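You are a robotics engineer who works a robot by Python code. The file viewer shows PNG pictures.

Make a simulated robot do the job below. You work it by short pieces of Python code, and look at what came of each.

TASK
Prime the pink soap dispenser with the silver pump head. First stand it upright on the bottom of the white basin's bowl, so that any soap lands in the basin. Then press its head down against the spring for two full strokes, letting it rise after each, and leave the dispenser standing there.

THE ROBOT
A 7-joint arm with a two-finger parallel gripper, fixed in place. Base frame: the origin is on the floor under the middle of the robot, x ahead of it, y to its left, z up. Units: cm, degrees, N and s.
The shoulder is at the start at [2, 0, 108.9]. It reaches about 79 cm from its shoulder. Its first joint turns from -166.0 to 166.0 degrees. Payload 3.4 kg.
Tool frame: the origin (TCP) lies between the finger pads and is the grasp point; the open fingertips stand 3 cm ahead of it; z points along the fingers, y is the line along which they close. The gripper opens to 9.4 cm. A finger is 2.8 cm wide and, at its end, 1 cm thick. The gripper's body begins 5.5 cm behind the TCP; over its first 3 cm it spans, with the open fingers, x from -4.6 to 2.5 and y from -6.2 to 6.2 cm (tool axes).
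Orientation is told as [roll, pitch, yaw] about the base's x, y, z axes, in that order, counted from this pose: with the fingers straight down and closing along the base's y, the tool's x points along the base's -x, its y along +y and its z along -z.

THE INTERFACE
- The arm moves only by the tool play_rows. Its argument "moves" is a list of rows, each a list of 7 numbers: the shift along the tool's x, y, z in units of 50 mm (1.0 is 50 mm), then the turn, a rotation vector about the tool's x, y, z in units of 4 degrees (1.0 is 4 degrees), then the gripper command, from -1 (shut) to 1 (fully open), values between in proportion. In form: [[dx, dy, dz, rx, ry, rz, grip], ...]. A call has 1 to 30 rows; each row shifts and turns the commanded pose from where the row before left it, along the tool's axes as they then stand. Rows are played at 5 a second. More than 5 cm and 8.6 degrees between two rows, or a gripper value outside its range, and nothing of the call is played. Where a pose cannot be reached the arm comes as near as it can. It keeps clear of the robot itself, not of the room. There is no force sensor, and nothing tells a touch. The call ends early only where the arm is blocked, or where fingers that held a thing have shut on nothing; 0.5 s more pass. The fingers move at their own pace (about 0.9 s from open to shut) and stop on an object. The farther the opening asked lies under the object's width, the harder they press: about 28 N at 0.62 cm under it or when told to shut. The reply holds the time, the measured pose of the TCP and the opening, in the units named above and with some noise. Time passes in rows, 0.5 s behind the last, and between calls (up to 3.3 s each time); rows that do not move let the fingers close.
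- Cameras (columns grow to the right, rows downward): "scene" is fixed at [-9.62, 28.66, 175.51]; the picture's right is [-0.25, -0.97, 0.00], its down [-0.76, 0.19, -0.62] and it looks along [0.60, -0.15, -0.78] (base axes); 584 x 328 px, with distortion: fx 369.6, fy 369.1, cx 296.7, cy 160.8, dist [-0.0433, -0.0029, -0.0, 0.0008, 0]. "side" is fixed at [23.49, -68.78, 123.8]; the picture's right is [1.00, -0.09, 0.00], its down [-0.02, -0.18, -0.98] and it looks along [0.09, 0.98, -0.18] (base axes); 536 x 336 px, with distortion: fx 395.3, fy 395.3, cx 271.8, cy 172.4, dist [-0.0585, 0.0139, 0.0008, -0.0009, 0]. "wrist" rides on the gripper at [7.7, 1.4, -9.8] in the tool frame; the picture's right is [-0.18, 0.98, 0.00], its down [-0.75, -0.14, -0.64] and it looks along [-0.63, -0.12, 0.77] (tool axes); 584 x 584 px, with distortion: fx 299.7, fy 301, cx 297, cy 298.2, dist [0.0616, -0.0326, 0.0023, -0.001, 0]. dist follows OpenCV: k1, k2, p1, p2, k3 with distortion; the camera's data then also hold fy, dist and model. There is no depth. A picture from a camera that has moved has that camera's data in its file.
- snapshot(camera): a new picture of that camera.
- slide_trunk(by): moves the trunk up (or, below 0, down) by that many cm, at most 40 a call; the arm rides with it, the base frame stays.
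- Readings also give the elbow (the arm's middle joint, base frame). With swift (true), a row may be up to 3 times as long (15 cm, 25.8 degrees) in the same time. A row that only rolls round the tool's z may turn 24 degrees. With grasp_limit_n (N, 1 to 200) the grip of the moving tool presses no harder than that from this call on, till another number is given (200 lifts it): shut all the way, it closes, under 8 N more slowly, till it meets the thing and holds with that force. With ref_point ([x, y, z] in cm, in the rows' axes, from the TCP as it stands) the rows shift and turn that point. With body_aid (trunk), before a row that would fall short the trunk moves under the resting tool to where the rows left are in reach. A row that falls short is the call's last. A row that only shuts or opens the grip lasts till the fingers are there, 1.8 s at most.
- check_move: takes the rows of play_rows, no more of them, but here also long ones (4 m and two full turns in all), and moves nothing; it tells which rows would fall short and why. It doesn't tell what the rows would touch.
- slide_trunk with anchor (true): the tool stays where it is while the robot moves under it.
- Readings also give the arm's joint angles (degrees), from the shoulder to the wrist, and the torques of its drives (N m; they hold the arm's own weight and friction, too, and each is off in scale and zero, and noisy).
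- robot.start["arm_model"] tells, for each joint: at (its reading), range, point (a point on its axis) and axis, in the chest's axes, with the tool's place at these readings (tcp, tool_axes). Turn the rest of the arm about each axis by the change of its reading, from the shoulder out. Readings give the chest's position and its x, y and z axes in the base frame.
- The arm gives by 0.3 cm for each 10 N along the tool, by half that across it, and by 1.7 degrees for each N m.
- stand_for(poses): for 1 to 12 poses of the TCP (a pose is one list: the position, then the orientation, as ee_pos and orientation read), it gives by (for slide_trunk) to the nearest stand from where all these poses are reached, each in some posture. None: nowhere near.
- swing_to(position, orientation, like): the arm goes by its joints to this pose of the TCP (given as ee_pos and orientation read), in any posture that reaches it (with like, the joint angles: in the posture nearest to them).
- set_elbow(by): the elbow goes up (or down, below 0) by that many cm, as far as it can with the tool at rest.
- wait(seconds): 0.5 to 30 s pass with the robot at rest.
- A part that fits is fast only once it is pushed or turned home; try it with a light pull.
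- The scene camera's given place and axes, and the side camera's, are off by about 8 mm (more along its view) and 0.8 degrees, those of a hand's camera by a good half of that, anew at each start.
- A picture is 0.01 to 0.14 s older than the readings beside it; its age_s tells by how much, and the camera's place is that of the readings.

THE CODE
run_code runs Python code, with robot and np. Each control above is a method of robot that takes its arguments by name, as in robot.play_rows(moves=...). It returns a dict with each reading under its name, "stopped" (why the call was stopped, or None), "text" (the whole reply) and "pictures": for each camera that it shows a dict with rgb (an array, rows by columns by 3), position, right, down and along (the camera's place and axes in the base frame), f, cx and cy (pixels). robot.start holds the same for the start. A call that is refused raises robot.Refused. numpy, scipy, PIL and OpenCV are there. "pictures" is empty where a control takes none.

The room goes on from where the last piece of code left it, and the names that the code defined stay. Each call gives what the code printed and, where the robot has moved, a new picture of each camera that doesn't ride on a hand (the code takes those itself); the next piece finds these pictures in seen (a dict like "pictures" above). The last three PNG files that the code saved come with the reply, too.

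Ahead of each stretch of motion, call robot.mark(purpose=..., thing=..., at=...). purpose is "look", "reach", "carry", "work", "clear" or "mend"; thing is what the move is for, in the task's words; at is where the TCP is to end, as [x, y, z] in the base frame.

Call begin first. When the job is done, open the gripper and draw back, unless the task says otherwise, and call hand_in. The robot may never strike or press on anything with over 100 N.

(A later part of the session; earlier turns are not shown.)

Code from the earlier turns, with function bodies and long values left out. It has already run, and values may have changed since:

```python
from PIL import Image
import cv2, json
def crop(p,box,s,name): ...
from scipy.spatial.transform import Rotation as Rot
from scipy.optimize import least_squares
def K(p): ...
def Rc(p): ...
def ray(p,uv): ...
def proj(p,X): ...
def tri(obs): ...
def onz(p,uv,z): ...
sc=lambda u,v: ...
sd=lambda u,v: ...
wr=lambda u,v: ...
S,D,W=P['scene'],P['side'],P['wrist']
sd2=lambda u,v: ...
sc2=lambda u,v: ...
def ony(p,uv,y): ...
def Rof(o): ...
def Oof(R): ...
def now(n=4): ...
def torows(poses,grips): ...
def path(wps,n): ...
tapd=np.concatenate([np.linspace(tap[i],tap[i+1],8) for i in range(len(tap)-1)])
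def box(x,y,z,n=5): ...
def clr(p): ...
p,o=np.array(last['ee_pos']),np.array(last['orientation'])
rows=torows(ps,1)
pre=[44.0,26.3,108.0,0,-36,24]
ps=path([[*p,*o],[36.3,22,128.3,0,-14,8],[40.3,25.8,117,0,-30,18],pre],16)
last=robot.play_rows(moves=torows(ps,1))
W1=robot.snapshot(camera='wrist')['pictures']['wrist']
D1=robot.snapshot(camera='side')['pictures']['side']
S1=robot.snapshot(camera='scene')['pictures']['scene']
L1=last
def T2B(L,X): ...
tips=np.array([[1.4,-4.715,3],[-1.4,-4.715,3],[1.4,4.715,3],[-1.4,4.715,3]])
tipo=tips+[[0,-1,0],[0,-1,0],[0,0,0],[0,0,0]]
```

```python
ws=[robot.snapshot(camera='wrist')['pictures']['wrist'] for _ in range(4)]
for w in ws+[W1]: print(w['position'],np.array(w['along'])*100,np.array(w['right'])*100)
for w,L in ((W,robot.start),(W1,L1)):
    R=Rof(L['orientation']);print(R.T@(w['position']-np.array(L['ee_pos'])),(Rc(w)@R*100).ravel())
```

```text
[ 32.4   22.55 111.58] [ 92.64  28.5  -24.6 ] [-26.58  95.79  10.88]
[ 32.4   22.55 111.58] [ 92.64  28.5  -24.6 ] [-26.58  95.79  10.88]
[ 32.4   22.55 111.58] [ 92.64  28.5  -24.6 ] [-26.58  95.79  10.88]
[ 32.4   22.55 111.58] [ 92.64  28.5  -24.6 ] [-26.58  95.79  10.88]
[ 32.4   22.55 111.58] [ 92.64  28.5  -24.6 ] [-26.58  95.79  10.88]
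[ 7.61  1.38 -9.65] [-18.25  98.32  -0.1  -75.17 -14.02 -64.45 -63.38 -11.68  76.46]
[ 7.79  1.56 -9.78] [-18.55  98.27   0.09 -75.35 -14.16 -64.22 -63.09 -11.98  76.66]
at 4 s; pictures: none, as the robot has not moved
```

```python
Mt=np.array([7.7,1.43,-9.77]); MR=Rot.from_matrix(np.array([[-18.4,98.3,0],[-75.26,-14.09,-64.33],[-63.23,-11.83,76.56]])/100).as_matrix()
def tcp_from(w,L):
    R=Rot.from_matrix(Rc(w).T@MR); t=w['position']-R.as_matrix()@Mt
    R2=Rot.from_matrix(Rof(L['orientation']))
    return (t+np.array(L['ee_pos']))/2, Rot.concatenate([R,R2]).mean().as_matrix()
def cam(p,pos,R):
    q=dict(p);q['position']=pos;q['right'],q['down'],q['along']=R;return q
def rv(v): return Rot.from_rotvec(v,degrees=True).as_matrix()
def cr(x0,y0,s): return lambda u,v:(x0+(u+.5)/s-.5,y0+(v+.5)/s-.5)
w5=cr(230,85,5); w4=cr(170,200,4); d12=cr(290,140,12); d8=cr(230,0,8); w8=cr(395,185,8); s6=cr(280,0,6)
views={'W0':tcp_from(W,robot.start),'W1':tcp_from(W1,L1)}
V={'cS':(np.zeros(6),[.6]*3+[.6]*3),'cD':(np.zeros(6),[.6]*3+[.6]*3),'cW':(np.zeros(6),[.4]*3+[.45]*3),
   'W0':(np.zeros(6),[.07]*3+[.15]*3),'W1':(np.zeros(6),[.07]*3+[.15]*3),
   'ax':(np.array([53.2,29.3]),[9,9]),'h':(np.array([90.3,100.2,102.9,105.4,106.8]),[9]*5),'r':(np.array([3.25]),[.3]),
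   'drain':(np.array([33.3,11.6,79.4]),[9]*3),'noz':(np.array([49.2,33.1,105.4]),[9]*3),'lev':(np.array([52.1,5,104.2]),[9]*3),'tip':(np.array([1.35,3.0]),[.07,.08])}
def cams(v):
    C={}
    for k,p in (('S',S),('D',D)):
        c=v['c'+k];C[k]=cam(p,p['position']+c[:3],rv(c[3:])@Rot.from_matrix(Rc(p)).as_matrix())
    mt=Mt+v['cW'][:3];mR=rv(v['cW'][3:])@MR
    C['T']=cam(W,mt,mR);TP={}
    for k,(t,R) in views.items():
        e=v.get(k,np.zeros(6));t=t+e[:3];R=rv(e[3:])@R;TP[k]=(t,R)
        C[k]=cam(W,t+R@mt,mR@R.T)
    return C,TP
def silh(c,uv,ax,r):
    o,d=ray(c,uv);n=np.array([-d[1],d[0]]);n/=np.linalg.norm(n)
    return (abs(n@(ax-o[:2]))-r)/np.linalg.norm(ax-o[:2])*np.hypot(d[0],d[1])*c['f']
def obs1(v,C,TP):
    e=[];A=lambda i:[*v['ax'],v['h'][i]]
    def ob(k,X,uv,s=.7): e.extend((proj(C[k],X)[0]-uv)/s)
    tb=lambda k,X:TP[k][0]+TP[k][1]@np.array(X)
    a,z=v['tip']
    ob('T',[a,-4.715,z],w4(148,234),1.5);ob('T',[-a,-4.715,z],w4(220,398),1.5);ob('T',[a,4.715,z],w4(938,102),1.5);ob('T',[-a,4.715,z],w4(929,298),1.5)
    ob('D',tb('W1',[a,4.715,z]),d12(226,386));ob('D',tb('W1',[-a,4.715,z]),d12(305,308));ob('D',tb('W1',[a,-5.6,z]),d12(528,465));ob('D',tb('W1',[-a,-5.6,z]),d12(612,380))
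    ob('D',tb('W0',[a,-5.6,z]),d8(420,597));ob('D',tb('W0',[-a,-5.6,z]),d8(538,597));ob('D',tb('W0',[a,5.2,z]),d8(366,627));ob('D',tb('W0',[-a,5.2,z]),d8(472,627))
    ob('S',tb('W0',[a,5.2,z]),s6(222,785),1.2);ob('S',tb('W0',[a,-5.2,z]),s6(560,722),1.2)
    ob('S',v['drain'],sc(559,625));ob('D',v['drain'],sd(321,810));ob('W0',v['drain'],wr(631,201))
    ob('S',v['lev'],sc(591,177));ob('D',v['lev'],sd(717,402));ob('W0',v['lev'],wr(592,564))
    ob('S',v['noz'],sc2(174,378));ob('D',v['noz'],sd2(192,180));ob('W0',v['noz'],w8(905,425),1);ob('W1',v['noz'],w5(746,966))
    ob('S',A(4),sc2(326,125));ob('D',A(4),sd2(433,138));ob('W1',A(4),w5(375,1152))
    ob('D',A(3),sd2(433,198));ob('W1',A(3),w5(368,1078),1)
    ob('D',A(2),sd2(427,312));ob('W1',A(2),w5(347,907));ob('S',A(2),sc2(358,248),1)
    for uv in [(88,260),(104,500),(126,750),(463,215),(497,490),(528,700)]: e.append(silh(C['W1'],w5(*uv),v['ax'],v['r'][0])/.5)
    for uv in [(270,480),(572,480),(266,800)]: e.append(silh(C['D'],sd2(*uv),v['ax'],v['r'][0])/.6)
    for uv in [(238,420),(535,370)]: e.append(silh(C['S'],sc2(*uv),v['ax'],v['r'][0])/.6)
    for uv in [(450,212),(600,372)]: e.append(silh(C['W0'],w8(*uv),v['ax'],v['r'][0])/.6)
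    def front(k,i,dr=0):
        d=C[k]['position'][:2]-v['ax'];d/=np.linalg.norm(d);return [*(v['ax']+d*(v['r'][0]-dr)),v['h'][i]]
    e.append((proj(C['W1'],front('W1',0,.1))[0][1]-w5(270,70)[1])/1.5);e.append((proj(C['D'],front('D',0,.1))[0][1]-sd2(420,920)[1])/.7)
    e.append((proj(C['W1'],front('W1',1))[0][1]-w5(320,655)[1])/1.5);e.append((proj(C['D'],front('D',1))[0][1]-sd2(420,468)[1])/.7)
    return e
OBS=[obs1]
def solve():
    ks=list(V);x0=np.concatenate([V[k][0] for k in ks]);sg=np.concatenate([V[k][1] for k in ks])
    def un(x):
        v={};i=0
        for k in ks: n=len(V[k][0]);v[k]=x[i:i+n];i+=n
        return v
    def f(x):
        v=un(x);C,TP=cams(v);return np.concatenate([np.array(o(v,C,TP)) for o in OBS]+[(x-x0)/sg])
    r=least_squares(f,x0,diff_step=None);sd_=un(np.sqrt(np.diag(np.linalg.inv(r.jac.T@r.jac))));v=un(r.x)
    for k in ks: print(k,v[k],'+-',sd_[k])
    print(r.fun[:-len(x0)].round(1));return v
v=solve();C,TP=cams(v)
```

```text
cS [ 0.1  -0.19 -0.42  0.07  0.05 -0.39] +- [0.41 0.4  0.36 0.26 0.26 0.3 ]
cD [-0.16 -0.04 -0.32 -0.17 -0.31 -0.  ] +- [0.34 0.44 0.37 0.24 0.22 0.26]
cW [ 0.63 -0.25  0.2  -0.11  0.23  0.27] +- [0.09 0.07 0.12 0.25 0.24 0.18]
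W0 [ 0.02 -0.01  0.02 -0.02 -0.01 -0.  ] +- [0.06 0.07 0.06 0.14 0.14 0.14]
W1 [-0.01  0.01 -0.01 -0.04 -0.01  0.02] +- [0.07 0.07 0.07 0.13 0.14 0.15]
ax [53.41 29.03] +- [0.15 0.11]
h [ 90.15 100.22 102.79 105.54 106.72] +- [0.2  0.15 0.13 0.13 0.12]
r [3.27] +- [0.03]
drain [33.03 11.44 79.26] +- [0.2  0.18 0.29]
noz [ 48.99  33.05 105.31] +- [0.18 0.15 0.13]
lev [ 51.97   4.73 103.92] +- [0.17 0.14 0.19]
tip [1.34 2.97] +- [0.03 0.08]
[-0.3 -0.1  0.   0.1  0.2  0.4  0.1 -0.1  0.1  0.3  0.5  0.  -0.2  0.5
  0.2  0.2 -0.2  0.2 -0.2  0.4  0.4 -0.3 -0.2 -0.1  0.3  0.3 -0.   0.
 -0.4  0.2 -0.1 -0.1 -0.3  0.1 -0.6 -0.4  0.  -0.  -0.3 -0.3  0.1 -0.7
 -0.5 -0.8  0.6  0.1 -0.3 -0.4  0.6  0.5  0.3 -0.1 -0.2  0.1  0.1 -0.8
 -0.4 -0.3  0.2  0.6  0.1  0.2 -0.1  0.3 -0.3  0.8 -0.1  1.1 -0.7 -0.5
  0.1 -0.5 -0.8  0.3  0.2 -0.1  0.3  0.1  0.2 -0.1 -0.1]
at 4 s; pictures: none, as the robot has not moved
```

```python
AM=robot.start['arm_model']
def fk(q,L):
    R=np.eye(3);t=np.zeros(3);pts=[];axs=[]
    for i in range(7):
        p0=np.array(AM['point'][i]);a=np.array(AM['axis'][i]);a=a/np.linalg.norm(a)
        pts.append(R@p0+t);axs.append(R@a)
        Ri=rv(a*(q[i]-AM['at'][i]));t=t+R@(p0-Ri@p0);R=R@Ri
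    Cc=np.array(L['chest axes']).T;c=np.array(L['chest position'])
    return Cc@(R@AM['tcp']+t)+c,Cc@R@np.array(AM['tool_axes']).T,np.array(pts)@Cc.T+c,np.array(axs)@Cc.T
def ik(q,pose,L):
    q=np.array(q,float);Rt=Rof(pose[3:])
    for _ in range(30):
        t,R,pts,axs=fk(q,L);e=np.r_[pose[:3]-t,Rot.from_matrix(Rt@R.T).as_rotvec()*20]
        if np.linalg.norm(e)<1e-3:break
        J=np.array([np.r_[np.cross(a,t-p_),a*20] for a,p_ in zip(axs,pts)]).T
        q+=np.degrees(np.linalg.pinv(J)@e)
    return q
def cyl(X,c,a,r,h):
    d=X-c;z=d@a;rr=np.linalg.norm(d-np.outer(z,a),axis=1)
    return np.hypot(np.maximum(abs(z)-h,0),np.maximum(rr-r,0)).min()
def armclr(q,L):
    t,R,pts,axs=fk(q,L)
    def seg(a,b,r): return cyl(tapd,(a+b)/2,(b-a)/np.linalg.norm(b-a),r,np.linalg.norm(b-a)/2)
    return np.array([seg(pts[3],pts[4],4.5),cyl(tapd,pts[4],axs[4],3.7,5),cyl(tapd,pts[5],axs[5],3.7,5),seg(pts[5],t-11*R[:,2],4)])-1.2
ax=v['ax'];h=v['h'];nz=v['noz']
an=np.linspace(0,2*np.pi,24)
ring=lambda c,r,z:np.c_[c[0]+r*np.cos(an),c[1]+r*np.sin(an),np.full(24,z)]
pump=np.concatenate([ring(ax,1.15,h[4]),ring(ax,1.15,h[3]),ring(nz,.35,nz[2])]+[ring(ax+(nz[:2]-ax)*s,.35,z) for s in np.linspace(.2,1,9) for z in (105.95,106.6)])
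def bd(X,x,y,z):
    lo=np.array([x[0],y[0],z[0]]);hi=np.array([x[1],y[1],z[1]]);return np.linalg.norm(np.maximum(np.maximum(lo-X,X-hi),0),axis=1).min()
def pclr(p,pump=pump):
    X=(pump-p[:3])@Rof(p[3:])
    return np.array([bd(X,(-1.5,1.5),(3.2,7),(-5.5,3)),bd(X,(-4.6,2.5),(-6.2,6.2),(-12,-5.5))])
def about(ax,b,z,th,az): return np.array([ax[0]-b*np.cos(np.radians(az)),ax[1]-b*np.sin(np.radians(az)),z,0,-th,az])
q0=last['joint angles'];print(fk(q0,last)[0],armclr(q0,last))
for th,az,b,z in [(37,30,.8,100.8),(37,36,.8,100.7),(38,34,.8,100.7),(38,34,.6,100.8),(40,34,.8,100.6),(38,40,.8,100.7)]:
    g=about(ax,b,z,th,az);q=ik(q0,g,last);print(g,pclr(g),clr(g),armclr(q,last),q.round(0))
```

```text
[ 44.    26.09 108.28] [13.85 11.37  6.29  6.45]
[ 52.71  28.63 100.8    0.   -37.    30.  ] [0.13 0.05] (2.9, np.float64(-0.3)) [3.94 2.02 3.66 6.41] [-49.  46. -40.  87. -29.  11.  15.]
[ 52.76  28.56 100.7    0.   -37.    36.  ] [0.67 0.33] (1.4, np.float64(-0.7)) [2.47 0.46 2.59 5.57] [-46.  47. -40.  86. -34.  10.  10.]
[ 52.74  28.58 100.7    0.   -38.    34.  ] [0.58 0.26] (1.7, np.float64(-0.6)) [2.95 0.93 2.82 5.79] [-47.  46. -40.  87. -32.   8.  11.]
[ 52.91  28.69 100.8    0.   -38.    34.  ] [0.36 0.21] (1.8, np.float64(-0.8)) [2.94 0.96 2.92 5.86] [-47.  47. -40.  87. -32.   9.  11.]
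[ 52.74  28.58 100.6    0.   -40.    34.  ] [0.79 0.28] (1.4, np.float64(-0.7)) [2.9  0.83 2.65 5.57] [-48.  46. -40.  90. -31.   5.  10.]
[ 52.79  28.51 100.7    0.   -38.    40.  ] [1.07 0.54] (0.7, np.float64(-1.0)) [ 1.51 -0.66  1.81  4.99] [-44.  47. -39.  86. -37.   8.   5.]
at 4 s; pictures: none, as the robot has not moved
```

```python
T=C['T']
print('body corners',onz(T,wr(228,812),-5.5),onz(T,wr(1020,728),-5.5))
def onx(p,uv,x):
    o,d=ray(p,uv); return (o+d*(x-o[0])/d[0]).round(2)
for n,uv in dict(step=(930,510),root_out=(1065,680),blk=(1085,682),blk2=(1135,750),tipout=(860,450),rootin=(960,720)).items(): print(n,onx(T,wr(*uv),1.4))
print('wall cross',tri([(C['W1'],wr(410,359)),(C['W0'],wr(789,513)),(C['S'],sc(326,281))]))
print('rim back',onz(C['W1'],wr(300,310),90.15),onz(C['W1'],wr(660,343),90.15))
print('inner back',onz(C['W1'],wr(500,42),90.15),onz(C['W1'],wr(760,101),90.15),'left',onz(C['W1'],wr(980,8),90.15))
print('inner front',onz(C['W0'],wr(600,15),90.15),onz(C['S'],sc(560,722),90.15),onz(C['D'],sd(120,700),90.15))
for uv in [(330,133),(500,88),(700,45),(420,380),(600,345),(890,290),(922,180),(932,97),(978,45),(950,232)]: print('floor',uv,onz(C['W0'],wr(*uv),80))
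print('streak',tri([(C['W0'],wr(922,180)),(C['D'],sd(343,610))]),tri([(C['W0'],wr(932,97)),(C['D'],sd(233,613))]))
tap=np.array([ony(C['D'],sd(*uv),11.45) for uv in [(665,600),(668,430),(678,200),(665,135),(620,90),(560,82),(490,88),(445,130),(434,180),(434,238)]]);print(tap)
tapd=np.concatenate([np.linspace(tap[i],tap[i+1],8) for i in range(len(tap)-1)])
d6=cr(220,80,6)
def ontool(c,uv,k,y):
    o,d=ray(c,uv);t,R=TP[k];o=R.T@(o-t);d=R.T@d;return (o+d*(y-o[1])/d[1]).round(2)
for uv in [(308,457),(258,443),(247,425),(330,400)]: print('cambox',ontool(C['D'],d6(*uv),'W1',0))
crop(D,(470,0,536,95),9,'a.png');crop(S1,(210,110,330,215),8,'b.png')
im=np.asarray(W['rgb'])[0:220,130:530].astype(float);g=im.mean(2);g=cv2.GaussianBlur(g,(0,0),1);g=np.clip(128+(g-cv2.GaussianBlur(g,(0,0),14))*9,0,255)
Image.fromarray(g.astype('uint8')).resize((1200,660),Image.BICUBIC).save('c.png')
```

```text
body corners [ 2.43 -4.51 -5.5 ] [ 2.46  4.59 -5.5 ]
step [1.4  6.08 0.02]
root_out [ 1.4   6.06 -4.11]
blk [ 1.4   6.26 -4.17]
blk2 [ 1.4   6.21 -5.2 ]
tipout [1.4  5.67 2.58]
rootin [ 1.4   4.6  -4.57]
wall cross (array([57.45, 22.14, 92.53]), [array([-0.6, -1.8]), array([ 0.2, -1.7]), array([-0.2, -1.5])])
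rim back [58.17 17.5  90.15] [57.89 35.14 90.15]
inner back [45.63 25.12 90.15] [45.62 33.98 90.15] left [41.66 39.38 90.15]
inner front [22.16 10.79 90.15] [22.19 15.05 90.15] [22.19  3.16 90.15]
floor (330, 133) [ 24.28 -11.29  80.  ]
floor (500, 88) [24.08  2.69 80.  ]
floor (700, 45) [24.45 17.82 80.  ]
floor (420, 380) [ 43.86 -11.56  80.  ]
floor (600, 345) [43.75  6.85 80.  ]
floor (890, 290) [44.01 33.54 80.  ]
floor (922, 180) [36.   35.03 80.  ]
floor (932, 97) [30.65 34.98 80.  ]
floor (978, 45) [28.1  37.87 80.  ]
floor (950, 232) [40.28 37.95 80.  ]
streak (array([36.49, 34.34, 81.68]), [array([-0.9,  5.9]), array([-2.8,  0.4])]) (array([30.03, 34.2 , 81.93]), [array([ 0.5, -3.8]), array([ 1.6, -0.2])])
[[ 52.2   11.45  90.86]
 [ 51.89  11.45 100.63]
 [ 51.86  11.45 113.18]
 [ 51.    11.45 116.62]
 [ 48.49  11.45 118.97]
 [ 45.27  11.45 119.38]
 [ 41.59  11.45 119.08]
 [ 39.28  11.45 116.93]
 [ 38.75  11.45 114.35]
 [ 38.8   11.45 111.32]]
cambox [ 9.16 -0.   -9.88]
cambox [ 10.51   0.   -11.71]
cambox [ 10.47   0.   -12.56]
cambox [  7.12   0.   -11.03]
at 4 s; pictures: a.png, b.png, c.png
```

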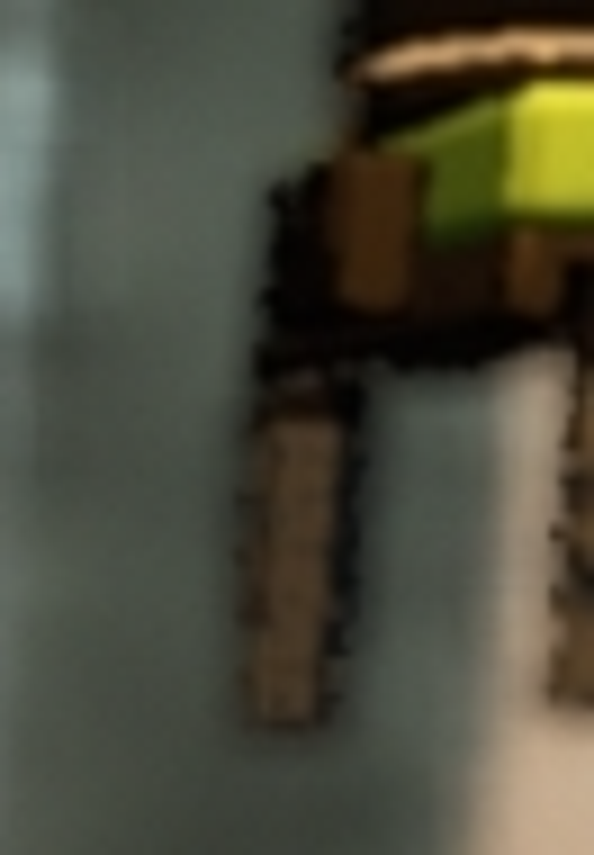

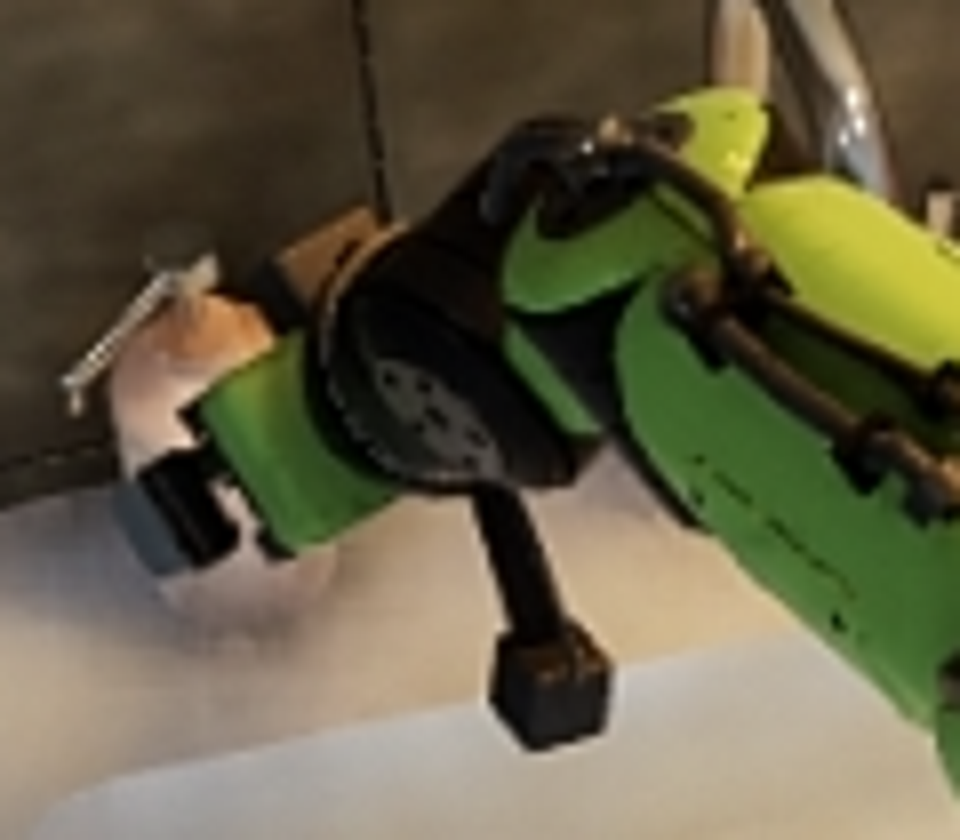

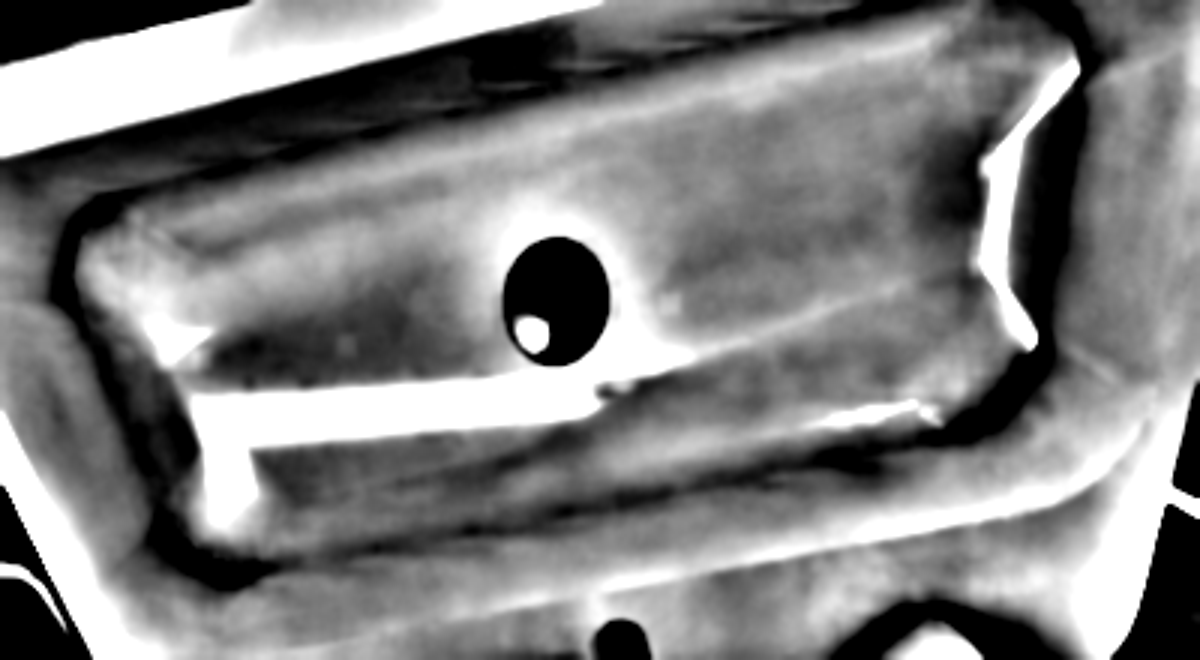

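```python
def parts(op):
    y=op/2
    return [((-1.4,1.4),(y,y+1.05),(0,3)),((-1.4,1.4),(-y-1.05,-y),(0,3)),((-1.5,1.5),(y,y+1.55),(-6.5,0)),((-1.5,1.5),(-y-1.55,-y),(-6.5,0)),
            ((-2.5,2.5),(-4.8,4.8),(-11,-5.5)),((-4.6,-2.5),(-2.5,2.5),(-9.5,-5.5)),((7,9.4),(-.3,2.8),(-12,-9.2)),((8,10.9),(-.3,2.8),(-13,-11)),((-3.6,3.6),(-3.6,3.6),(-18,-11))]
def gpts(p,op): return np.concatenate([box(*b) for b in parts(op)])@Rof(p[3:]).T+p[:3]
def clr2(p,op,pump=pump):
    X=gpts(p,op);Y=(pump-p[:3])@Rof(p[3:])
    return np.array([np.linalg.norm(X[:,None]-tapd[None],axis=2).min()-1.2,57.7-X[:,0].max(),min(bd(Y,*b) for b in parts(op)+parts(6.3)[:4:2])])
for th in (44,47,50):
  for az in (12,16,20,24):
    best=max(((min(clr2(about(ax,b,z,th,az),8.3)[1:]),b,z) for b in (.6,.9,1.2,1.4) for z in np.arange(98.6,100.9,.2)))
    g=about(ax,best[1],best[2],th,az);q=ik(q0,g,last);print(th,az,np.array(best),clr2(g,8.3),armclr(q,last).min().round(1))
# streak edges
def edge(p,box_,thr):
    g=np.asarray(p['rgb']).astype(float)[...,1];x0,y0,x1,y1=box_;up=[];lo=[]
    for u in range(x0,x1):
        c=g[y0:y1,u];i=np.where(c>thr)[0]
        if len(i) and i[0]>0 and i[-1]<len(c)-1:
            a,b=i[0],i[-1];up.append((u,y0+a-(c[a]-thr)/(c[a]-c[a-1])));lo.append((u,y0+b+(c[b]-thr)/(c[b]-c[b+1])))
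    return np.array(up),np.array(lo)
wu,wl=edge(W,(218,121,330,155),225);su,sl=edge(S,(285,205,372,237),225)
def match(we,se):
    for uv in we[::10]:
        zs=np.arange(77,86,.05);o,d=ray(C['W0'],uv);X=o+np.outer((zs-o[2])/d[2],d);pp=proj(C['S'],X)
        er=abs(pp[:,1]-np.interp(pp[:,0],se[:,0],se[:,1],left=1e3,right=1e3));i=er.argmin();print(uv,X[i],er[i].round(1))
match(wu,sl);print();match(wl,su)
crop(S,(205,185,400,300),6,'a.png');crop(W,(140,0,510,215),3,'b.png')
```

```text
44 12 [ 0.02  1.4  99.  ] [9.62 1.56 0.02] 6.9
44 16 [  0.23   1.4  100.6 ] [8.38 1.23 0.23] 5.9
44 20 [  0.53   1.4  100.6 ] [7.36 0.93 0.53] 4.8
44 24 [  0.63   1.4  100.8 ] [6.45 0.63 0.66] 3.8
47 12 [ 0.24  1.4  99.2 ] [9.64 1.5  0.24] 6.8
47 16 [ 0.43  1.4  99.2 ] [8.58 1.18 0.43] 5.7
47 20 [  0.76   1.4  100.  ] [7.34 0.87 0.76] 4.6
47 24 [  0.58   1.4  100.8 ] [6.24 0.58 0.88] 3.5
50 12 [ 0.47  1.4  99.2 ] [9.65 1.45 0.47] 6.8
50 16 [ 0.67  1.4  99.2 ] [8.6  1.13 0.67] 5.6
50 20 [  0.82   1.4  100.8 ] [7.21 0.82 0.85] 4.4
50 24 [  0.54   1.4  100.8 ] [6.17 0.54 1.09] 3.3
[218.  129.2] [34.47 -6.94 77.  ] 769.7
[228.   128.86] [33.69 -3.39 84.05] 0.0
[238.  128.3] [33.91 -1.75 84.  ] 0.0
[248.  127.5] [34.12 -0.11 83.85] 0.0
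[258.   127.25] [34.38  1.52 83.8 ] 0.0
[268.   126.22] [34.52  3.2  83.9 ] 0.0
[278.   125.78] [34.8   4.81 83.6 ] 0.0
[288.   125.54] [35.12  6.43 83.3 ] 0.0
[298.  124.6] [35.33  8.08 83.05] 0.0
[308.   123.89] [35.56  9.74 82.9 ] 0.0
[318.   123.45] [35.81 11.39 82.9 ] 0.0
[328.  123.9] [36.26 13.05 82.45] 0.0

[218.   149.82] [37.79 -8.19 77.  ] 780.2
[228.   149.29] [36.37 -4.1  85.3 ] 0.0
[238.   147.55] [36.49 -2.45 84.9 ] 0.0
[248.   147.12] [36.51 -0.56 85.95] 2.2
[258.   145.91] [36.62  1.12 85.95] 1.9
[268.   144.64] [36.73  2.8  85.95] 1.5
[278.  143.5] [36.87  4.46 85.95] 1.1
[288. 143.] [37.09  6.1  85.95] 0.5
[298.  141.8] [37.21  7.75 85.95] 0.0
[308.   140.73] [37.44  9.38 85.6 ] 0.0
[318.   138.94] [37.56 11.04 85.25] 0.0
[328.  135.1] [37.15 12.7  85.95] 0.0
at 4 s; pictures: a.png, b.png
```

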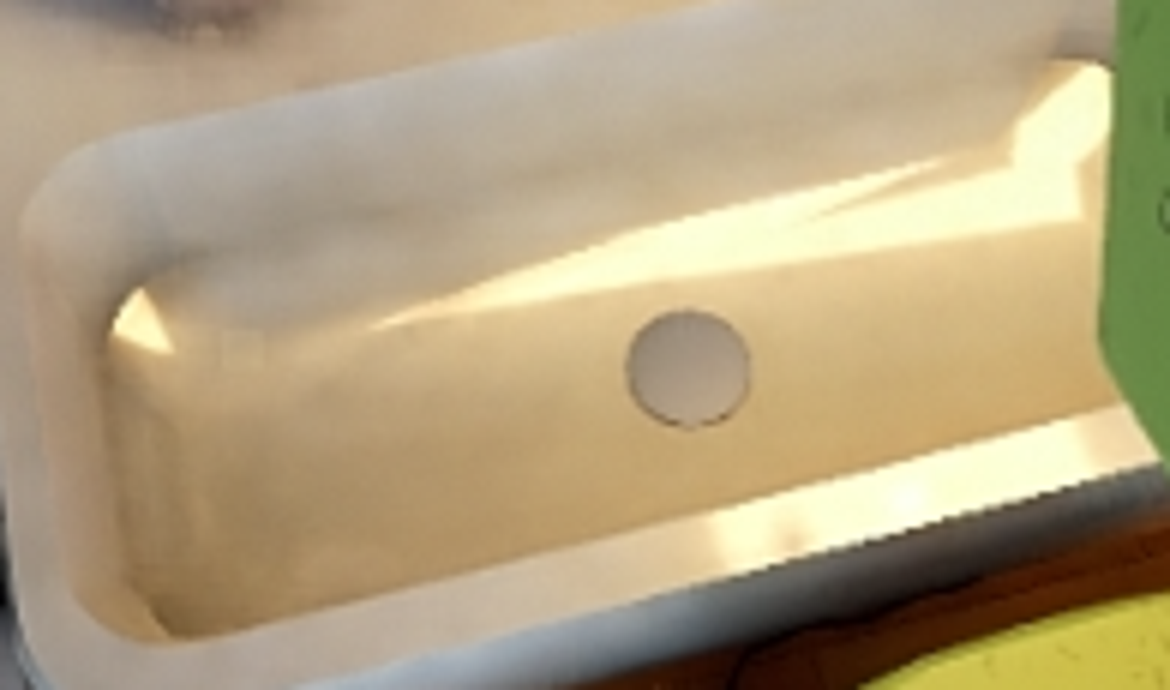

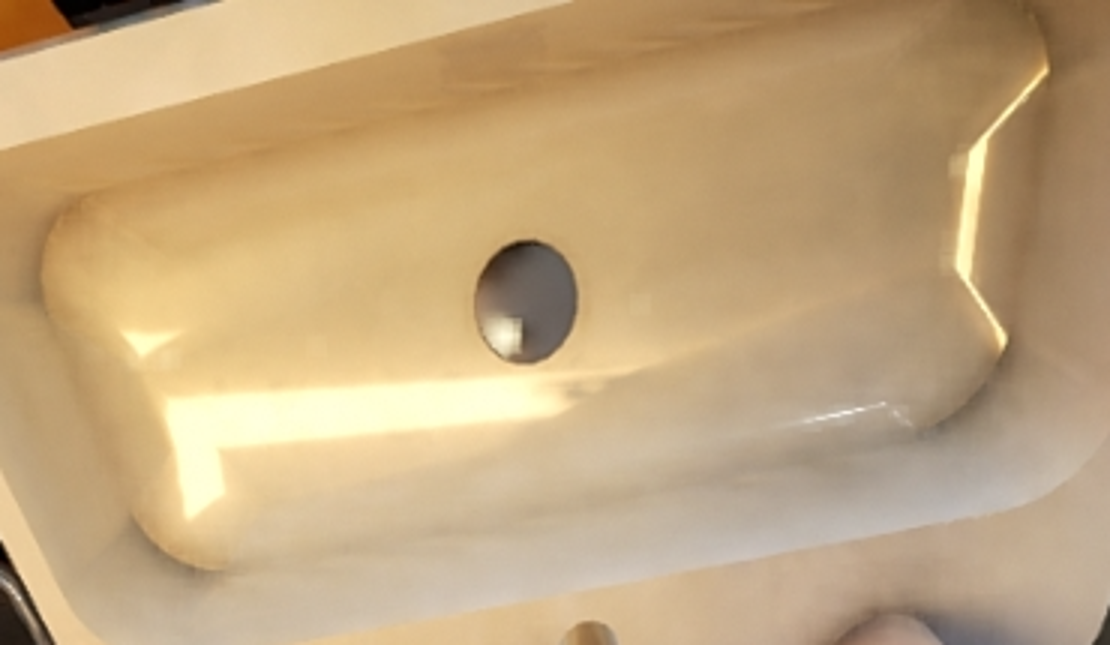

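```python
t1,R1=TP['W1'];cur=np.r_[t1,Oof(R1)];print(cur)
gp=about(ax,1.4,100.0,47,20)
ps=path([cur,about(ax,7,102.6,44,21),about(ax,4,100.4,47,20),gp],10)
ops=np.interp(np.arange(11),[0,2],[9.43,8.3])
q=np.array(last['joint angles'])
for p_,op in zip(ps,ops):
    q=ik(q,p_,last);print(p_,clr2(p_,op),armclr(q,last).min().round(1))
pl=np.array([33.2,23.0])
for az in (60,70,75):
    g=about(pl,1.4,89.0,47,az);X=gpts(g,8.3);qq=q.copy()
    for p_ in np.linspace(gp,g,12): qq=ik(qq,p_,last)
    print(az,X[X[:,2]<91.5].min(0),qq.round(0),armclr(qq,last),fk(qq,last)[2][3:6].ravel())
```

```text
[ 43.96  26.11 108.24  -0.04 -36.15  24.2 ]
[ 43.96  26.11 108.24  -0.04 -36.15  24.2 ] [5.66 8.73 4.18] 6.6
[ 44.12  26.12 107.68  -0.04 -36.94  23.85] [5.64 8.7  3.99] 6.2
[ 44.45  26.14 106.69  -0.03 -38.32  23.27] [5.63 8.48 3.59] 5.6
[ 45.01  26.21 105.43  -0.01 -40.09  22.52] [5.68 7.93 3.21] 5.0
[ 45.81  26.33 104.04  -0.   -42.02  21.75] [5.85 7.13 3.24] 4.7
[ 46.8   26.5  102.69  -0.   -43.87  21.04] [6.38 6.15 3.34] 4.3
[ 48.    26.93 101.41   0.   -45.76  20.4 ] [6.49 4.96 3.19] 4.2
[ 49.33  27.53 100.51   0.   -46.95  20.02] [6.77 3.63 2.84] 4.3
[ 50.55  28.   100.17   0.   -47.    20.  ] [6.94 2.42 2.08] 4.3
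[ 51.52  28.35 100.03   0.   -47.    20.  ] [7.17 1.44 1.18] 4.4
[ 52.09  28.55 100.     0.   -47.    20.  ] [7.34 0.87 0.76] 4.6
60 [21.6   6.97 85.93] [-22.  54. -22. 147. -67. -36. -80.] [ 6.76  7.64  9.22 11.1 ] [ 28.28   9.35 125.34  26.7    3.48 107.49  25.01   8.8  102.98]
70 [24.3   5.66 85.93] [-22.  54. -27. 141. -69. -23. -84.] [6.23 6.92 7.21 9.29] [ 28.39   9.12 125.3   28.64   2.31 107.73  27.6    7.6  102.98]
75 [25.75  5.21 85.93] [-22.  54. -28. 138. -70. -17. -85.] [5.83 6.51 6.26 8.4 ] [ 28.46   9.1  125.19  29.74   1.91 107.81  28.96   7.17 102.98]
at 4 s; pictures: none, as the robot has not moved
```

```python
pl=np.array([33.3,25.0])
carry=[gp,about(ax+[-.8,0],1.4,102.5,47,20),about([44,28],1.4,103,47,27),about([36,26],1.4,101,47,52),about(pl,1.4,95,47,68),about(pl,1.4,88.5,47,70)]
print(robot.check_move(moves=torows([cur]+carry,0.7))['text'])
cp=path(carry,18)
for dz in (0,10):
    Lx=dict(last);Lx['chest position']=np.array(last['chest position'])+[0,0,dz]
    qq=ik(q,gp,Lx)
    for p_ in cp:
        qq=ik(qq,p_,Lx);X=gpts(p_,6.5);m=X[X[:,0]<23.2]
        print(p_,qq.round(0),armclr(qq,Lx).min().round(1),clr2(p_,6.5)[0].round(1),m[:,2].min().round(1) if len(m) else None)
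```

```text
every row is in reach
[ 52.09  28.55 100.     0.   -47.    20.  ] [-57.  46. -41.  99. -14.  -5.  24.] 4.6 7.3 None
[ 51.95  28.55 100.86   0.   -47.    20.  ] [-58.  45. -41.  99. -14.  -4.  24.] 4.6 7.2 None
[ 51.61  28.55 102.08   0.   -47.    20.  ] [-58.  43. -41.  99. -14.  -3.  23.] 4.7 7.2 None
[ 50.94  28.54 102.58   0.   -47.    20.06] [-59.  42. -42. 100. -14.  -3.  23.] 4.8 7.2 None
[ 49.47  28.4  102.76   0.   -47.    20.79] [-61.  40. -42. 104. -13.  -4.  22.] 4.9 7.3 None
[ 47.15  28.1  102.91   0.   -47.    22.47] [-64.  37. -43. 110. -13.  -7.  20.] 5.2 7.4 None
[ 44.39  27.67 102.99   0.   -47.    25.02] [-66.  33. -43. 117. -13. -10.  16.] 5.8 7.1 None
[ 41.95  27.19 102.98   0.   -47.    28.33] [-68.  30. -43. 123. -14. -14.  12.] 6.3 6.7 None
[ 39.6   26.54 102.69   0.   -47.    34.25] [-66.  27. -43. 128. -19. -18.   2.] 6.3 6.2 None
[ 37.36  25.78 102.09   0.   -47.    42.04] [-61.  25. -42. 134. -28. -20. -12.] 5.9 5.8 102.6
[ 35.59  25.09 101.3    0.   -47.    49.76] [-53.  25. -40. 138. -38. -21. -27.] 6.0 5.6 101.5
[ 34.35  24.53 100.1    0.   -47.    56.47] [-46.  28. -38. 140. -48. -20. -41.] 6.0 5.6 100.3
[ 33.34  24.02  97.99   0.   -47.    63.08] [-38.  33. -35. 141. -56. -19. -55.] 6.0 5.8 98.9
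[ 32.82  23.73  95.72   0.   -47.    67.34] [-33.  38. -33. 142. -61. -19. -65.] 6.0 5.7 None
[ 32.78  23.7   93.76   0.   -47.    68.67] [-31.  43. -31. 141. -64. -20. -70.] 5.6 5.9 None
[ 32.78  23.69  91.97   0.   -47.    69.41] [-29.  47. -30. 141. -66. -22. -73.] 5.2 6.7 None
[ 32.79  23.69  90.44   0.   -47.    69.81] [-28.  50. -28. 140. -67. -24. -76.] 4.9 7.5 None
[ 32.81  23.68  89.27   0.   -47.    69.97] [-27.  53. -27. 139. -68. -25. -78.] 5.0 8.4 None
[ 32.82  23.68  88.5    0.   -47.    70.  ] [-27.  55. -27. 139. -68. -26. -79.] 5.2 8.9 None
[ 52.09  28.55 100.     0.   -47.    20.  ] [-55.  59. -37.  99. -12. -18.  29.] 4.6 7.3 None
[ 51.95  28.55 100.86   0.   -47.    20.  ] [-56.  58. -37.  99. -12. -17.  28.] 4.6 7.2 None
[ 51.61  28.55 102.08   0.   -47.    20.  ] [-56.  56. -38. 101. -12. -17.  27.] 4.6 7.2 None
[ 50.94  28.54 102.58   0.   -47.    20.06] [-57.  55. -38. 102. -12. -17.  27.] 4.7 7.2 None
[ 49.47  28.4  102.76   0.   -47.    20.79] [-59.  53. -38. 106. -12. -19.  26.] 4.8 7.3 None
[ 47.15  28.1  102.91   0.   -47.    22.47] [-61.  51. -38. 112. -12. -23.  24.] 5.1 7.4 None
[ 44.39  27.67 102.99   0.   -47.    25.02] [-62.  49. -38. 119. -13. -27.  21.] 5.7 7.1 None
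[ 41.95  27.19 102.98   0.   -47.    28.33] [-63.  46. -38. 125. -16. -32.  15.] 6.3 6.7 None
[ 39.6   26.54 102.69   0.   -47.    34.25] [-59.  45. -36. 131. -23. -37.   2.] 6.3 6.2 None
[ 37.36  25.78 102.09   0.   -47.    42.04] [-50.  44. -32. 136. -35. -41. -19.] 6.0 5.8 102.6
[ 35.59  25.09 101.3    0.   -47.    49.76] [-40.  45. -26. 139. -47. -40. -41.] 5.8 5.6 101.5
[ 34.35  24.53 100.1    0.   -47.    56.47] [-31.  48. -22. 140. -55. -38. -58.] 5.8 5.6 100.3
[ 33.34  24.02  97.99   0.   -47.    63.08] [-24.  54. -18. 140. -60. -35. -72.] 5.2 5.8 98.9
[ 32.82  23.73  95.72   0.   -47.    67.34] [-21.  59. -16. 138. -63. -33. -80.] 4.4 5.7 None
[ 32.78  23.7   93.76   0.   -47.    68.67] [-19.  63. -15. 136. -63. -33. -83.] 4.2 5.9 None
[ 32.78  23.69  91.97   0.   -47.    69.41] [-19.  67. -14. 133. -64. -34. -85.] 4.1 6.7 None
[ 32.79  23.69  90.44   0.   -47.    69.81] [-18.  70. -14. 131. -64. -34. -86.] 3.8 7.5 None
[ 32.81  23.68  89.27   0.   -47.    69.97] [-18.  72. -13. 129. -65. -35. -86.] 3.3 8.4 None
[ 32.82  23.68  88.5    0.   -47.    70.  ] [-18.  73. -13. 128. -65. -35. -86.] 3.0 8.9 None
at 4 s; pictures: scene, side
```

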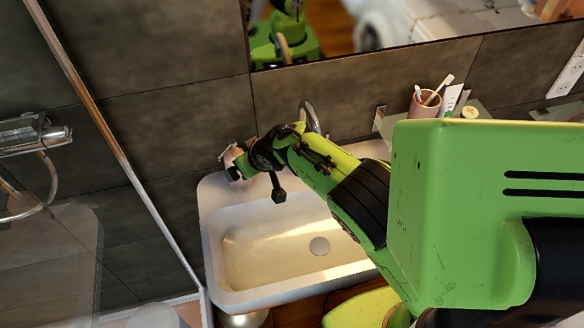

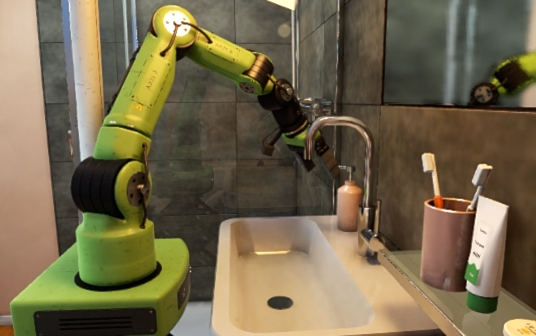

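```python
def shots():
    return [robot.snapshot(camera=c)['pictures'][c] for c in ('wrist','side','scene')]
G_=lambda op:float(np.clip(2*op/9.43-1,-1,1))
robot.mark(purpose='reach',thing='pink soap dispenser',at=[float(x) for x in gp[:3]])
last=L2=robot.play_rows(moves=torows(ps,[G_(o) for o in ops[1:]]));print(last['text'])
W2,D2,S2=shots()
print(tcp_from(W2,L2)[0])
crop(W2,(0,0,584,584),2,'c.png');crop(D2,(250,100,400,250),7,'b.png')
```

```text
t: 6.6
ee_pos: [52.01, 28.58, 99.9]
orientation: [0.0, -47.0, 20.0]
opening: 8.3
joint angles: [-57.6, 46.1, -41.1, 99.0, -14.7, -5.7, 23.8]
joint torques: [-0.21, -14.4, -3.52, -4.88, 0.6, -0.79, -0.04]
elbow: [17.26, 19.75, 129.47]
joints allow a turn about the tool's z of: [160.0, -220.0]
trunk travel left (down, up): [-20.8, 17.8]
chest position: [0.01, 0.18, 108.79]
chest axes: [[1.0, 0.0, -0.0016], [0.0, 1.0, -0.0018], [0.0016, 0.0018, 1.0]]
[52.12 28.66 99.94]
at 7 s; pictures: scene, side, c.png, b.png
```

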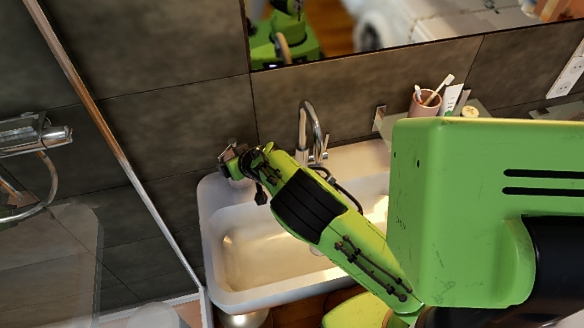

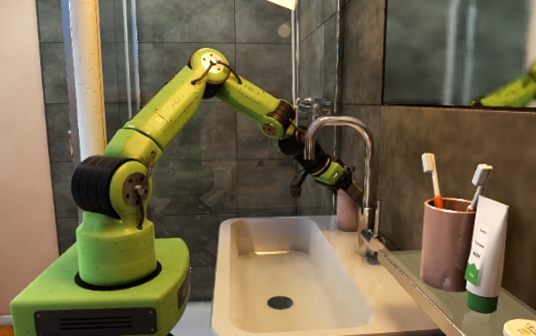

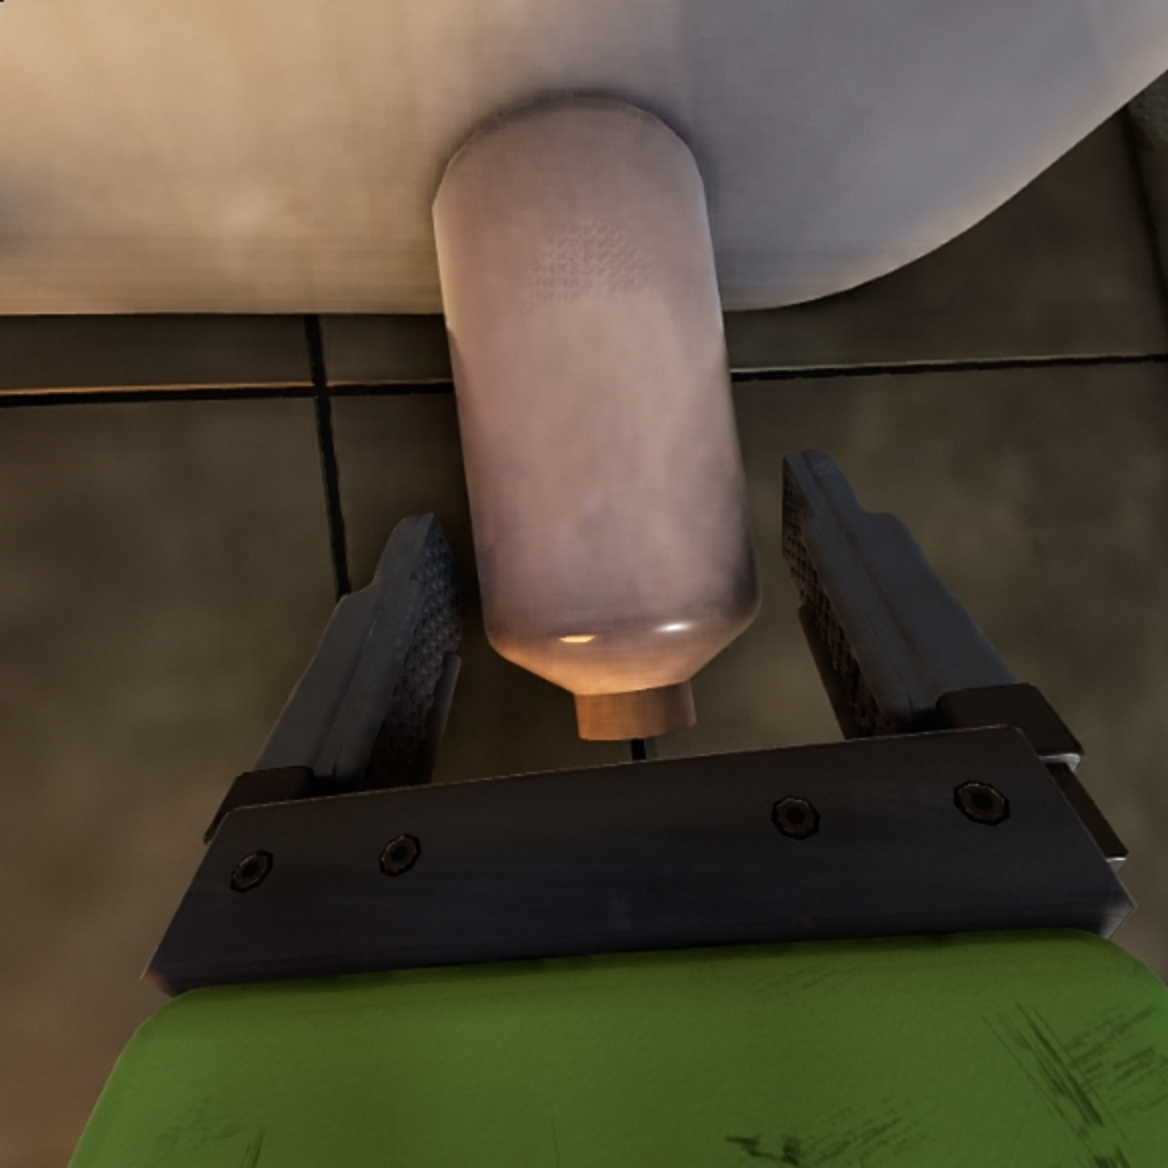

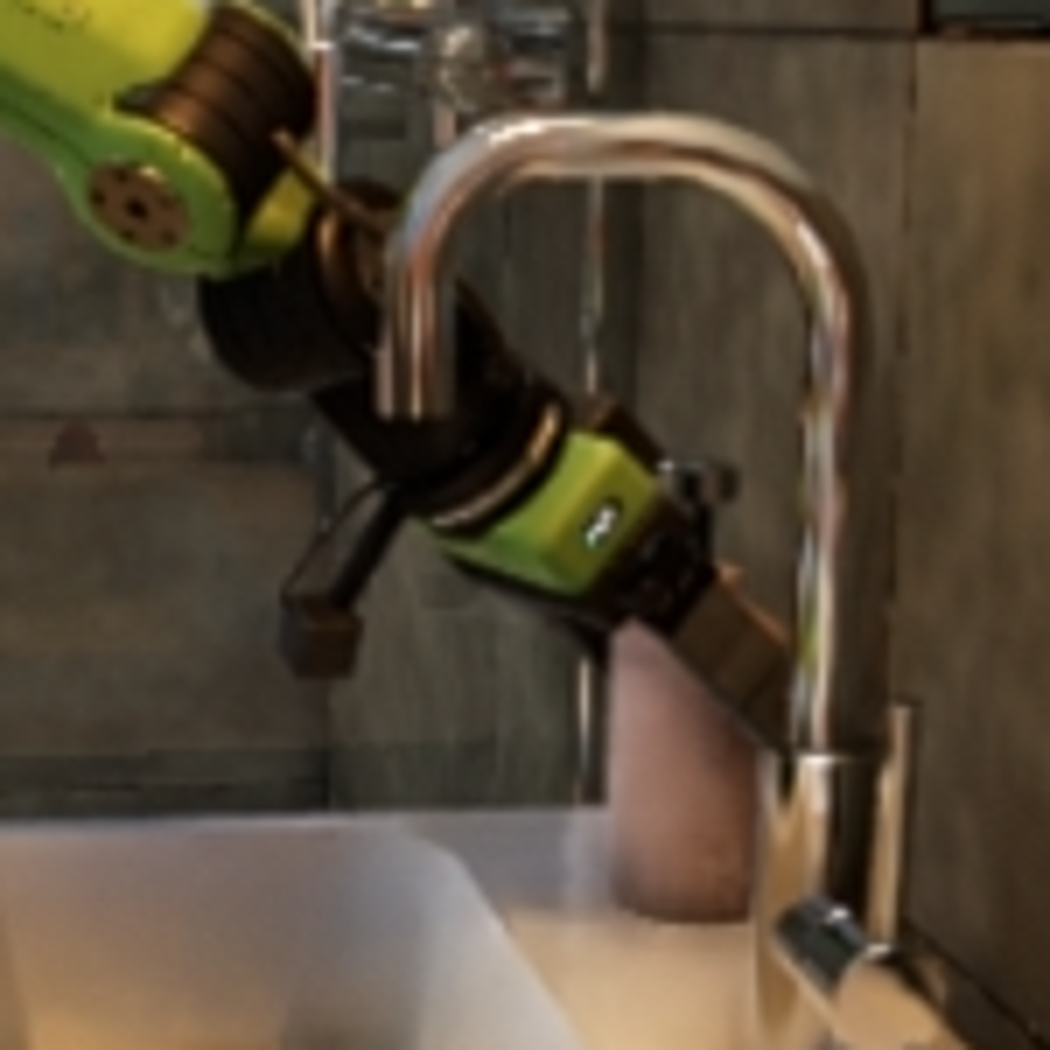

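```python
views['W2']=tcp_from(W2,L2);V['W2']=V['W1']
def obs2(v,C,TP):
    e=[];c=C['W2']
    for uv in [(433,212),(459,420),(485,625),(706,200),(736,420),(760,595)]: e.append(silh(c,wr(*uv),v['ax'],v['r'][0])/.7)
    e.extend((proj(c,[*v['ax'],v['h'][2]])[0]-wr(638,730))/.8)
    d=c['position'][:2]-v['ax'];d/=np.linalg.norm(d)
    e.append((proj(c,[*(v['ax']+d*(v['r'][0]-.1)),v['h'][0]])[0][1]-wr(570,95)[1])/2)
    return e
OBS=[obs1,obs2];v=solve();C,TP=cams(v)
last=L3=robot.play_rows(moves=[[0,0,0,0,0,0,-1]]);print(last['text'])
W3,D3,S3=shots()
crop(W3,(0,0,584,584),2,'c.png')
```

```text
cS [-0.09 -0.23 -0.34 -0.03  0.17 -0.43] +- [0.4  0.4  0.35 0.26 0.25 0.29]
cD [-0.2  -0.22 -0.3  -0.15 -0.36  0.15] +- [0.34 0.42 0.37 0.24 0.22 0.25]
cW [ 0.71 -0.28  0.17  0.08  0.08  0.25] +- [0.08 0.07 0.12 0.22 0.2  0.14]
W0 [ 0.02 -0.01  0.03 -0.04 -0.01 -0.03] +- [0.06 0.07 0.06 0.14 0.14 0.14]
W1 [ 0.04  0.07 -0.03 -0.02 -0.04  0.07] +- [0.06 0.05 0.06 0.13 0.14 0.14]
ax [53.6  29.17] +- [0.12 0.08]
h [ 89.99 100.15 102.76 105.53 106.72] +- [0.13 0.14 0.09 0.11 0.1 ]
r [3.27] +- [0.02]
drain [33.2  11.52 79.1 ] +- [0.19 0.17 0.27]
noz [ 49.12  33.2  105.3 ] +- [0.17 0.13 0.11]
lev [ 52.11   4.77 103.91] +- [0.16 0.13 0.18]
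tip [1.34 2.96] +- [0.03 0.07]
W2 [-0.06 -0.06  0.02 -0.02 -0.01 -0.  ] +- [0.06 0.06 0.06 0.13 0.15 0.15]
[-0.1 -0.2  0.2  0.  -0.1  0.5 -0.2 -0.2 -0.2  0.1  0.3 -0.1 -0.6  0.5
 -0.1  0.1 -0.2  0.2 -0.2  0.5  0.4 -0.4 -0.2 -0.1  0.5  0.5  0.1  0.1
 -0.3  0.2  0.1 -0.1 -0.2  0.  -0.5 -0.4  0.1 -0.1 -0.3 -0.4  0.  -0.6
 -0.5 -0.9  0.6  0.1 -0.3 -0.5  0.5  0.4  0.5 -0.2  0.   0.   0.3 -0.8
 -0.3 -0.3  0.4  0.5  0.2  0.2 -0.1  0.3  0.1  1.4  0.7  1.6 -0.2  0.1
  0.3 -0.5 -0.7  0.3  0.3  0.   0.5 -0.1  0.6 -0.  -0.  -0.3 -0.2 -0.9
  0.1 -0.3 -1.2 -0.5  0.1  0.3]
t: 7.8
ee_pos: [52.08, 28.53, 99.97]
orientation: [-0.1, -46.8, 20.1]
opening: 6.47
joint angles: [-57.6, 46.2, -41.0, 98.9, -14.6, -5.4, 23.9]
joint torques: [-1.18, -15.17, -3.85, -5.79, 0.68, -0.88, -0.07]
elbow: [17.22, 19.9, 129.09]
joints allow a turn about the tool's z of: [160.0, -220.0]
trunk travel left (down, up): [-20.8, 17.8]
chest position: [0.01, 0.17, 108.79]
chest axes: [[1.0, 0.0, -0.0016], [0.0, 1.0, -0.0017], [0.0016, 0.0017, 1.0]]
at 8 s; pictures: scene, side, c.png
```

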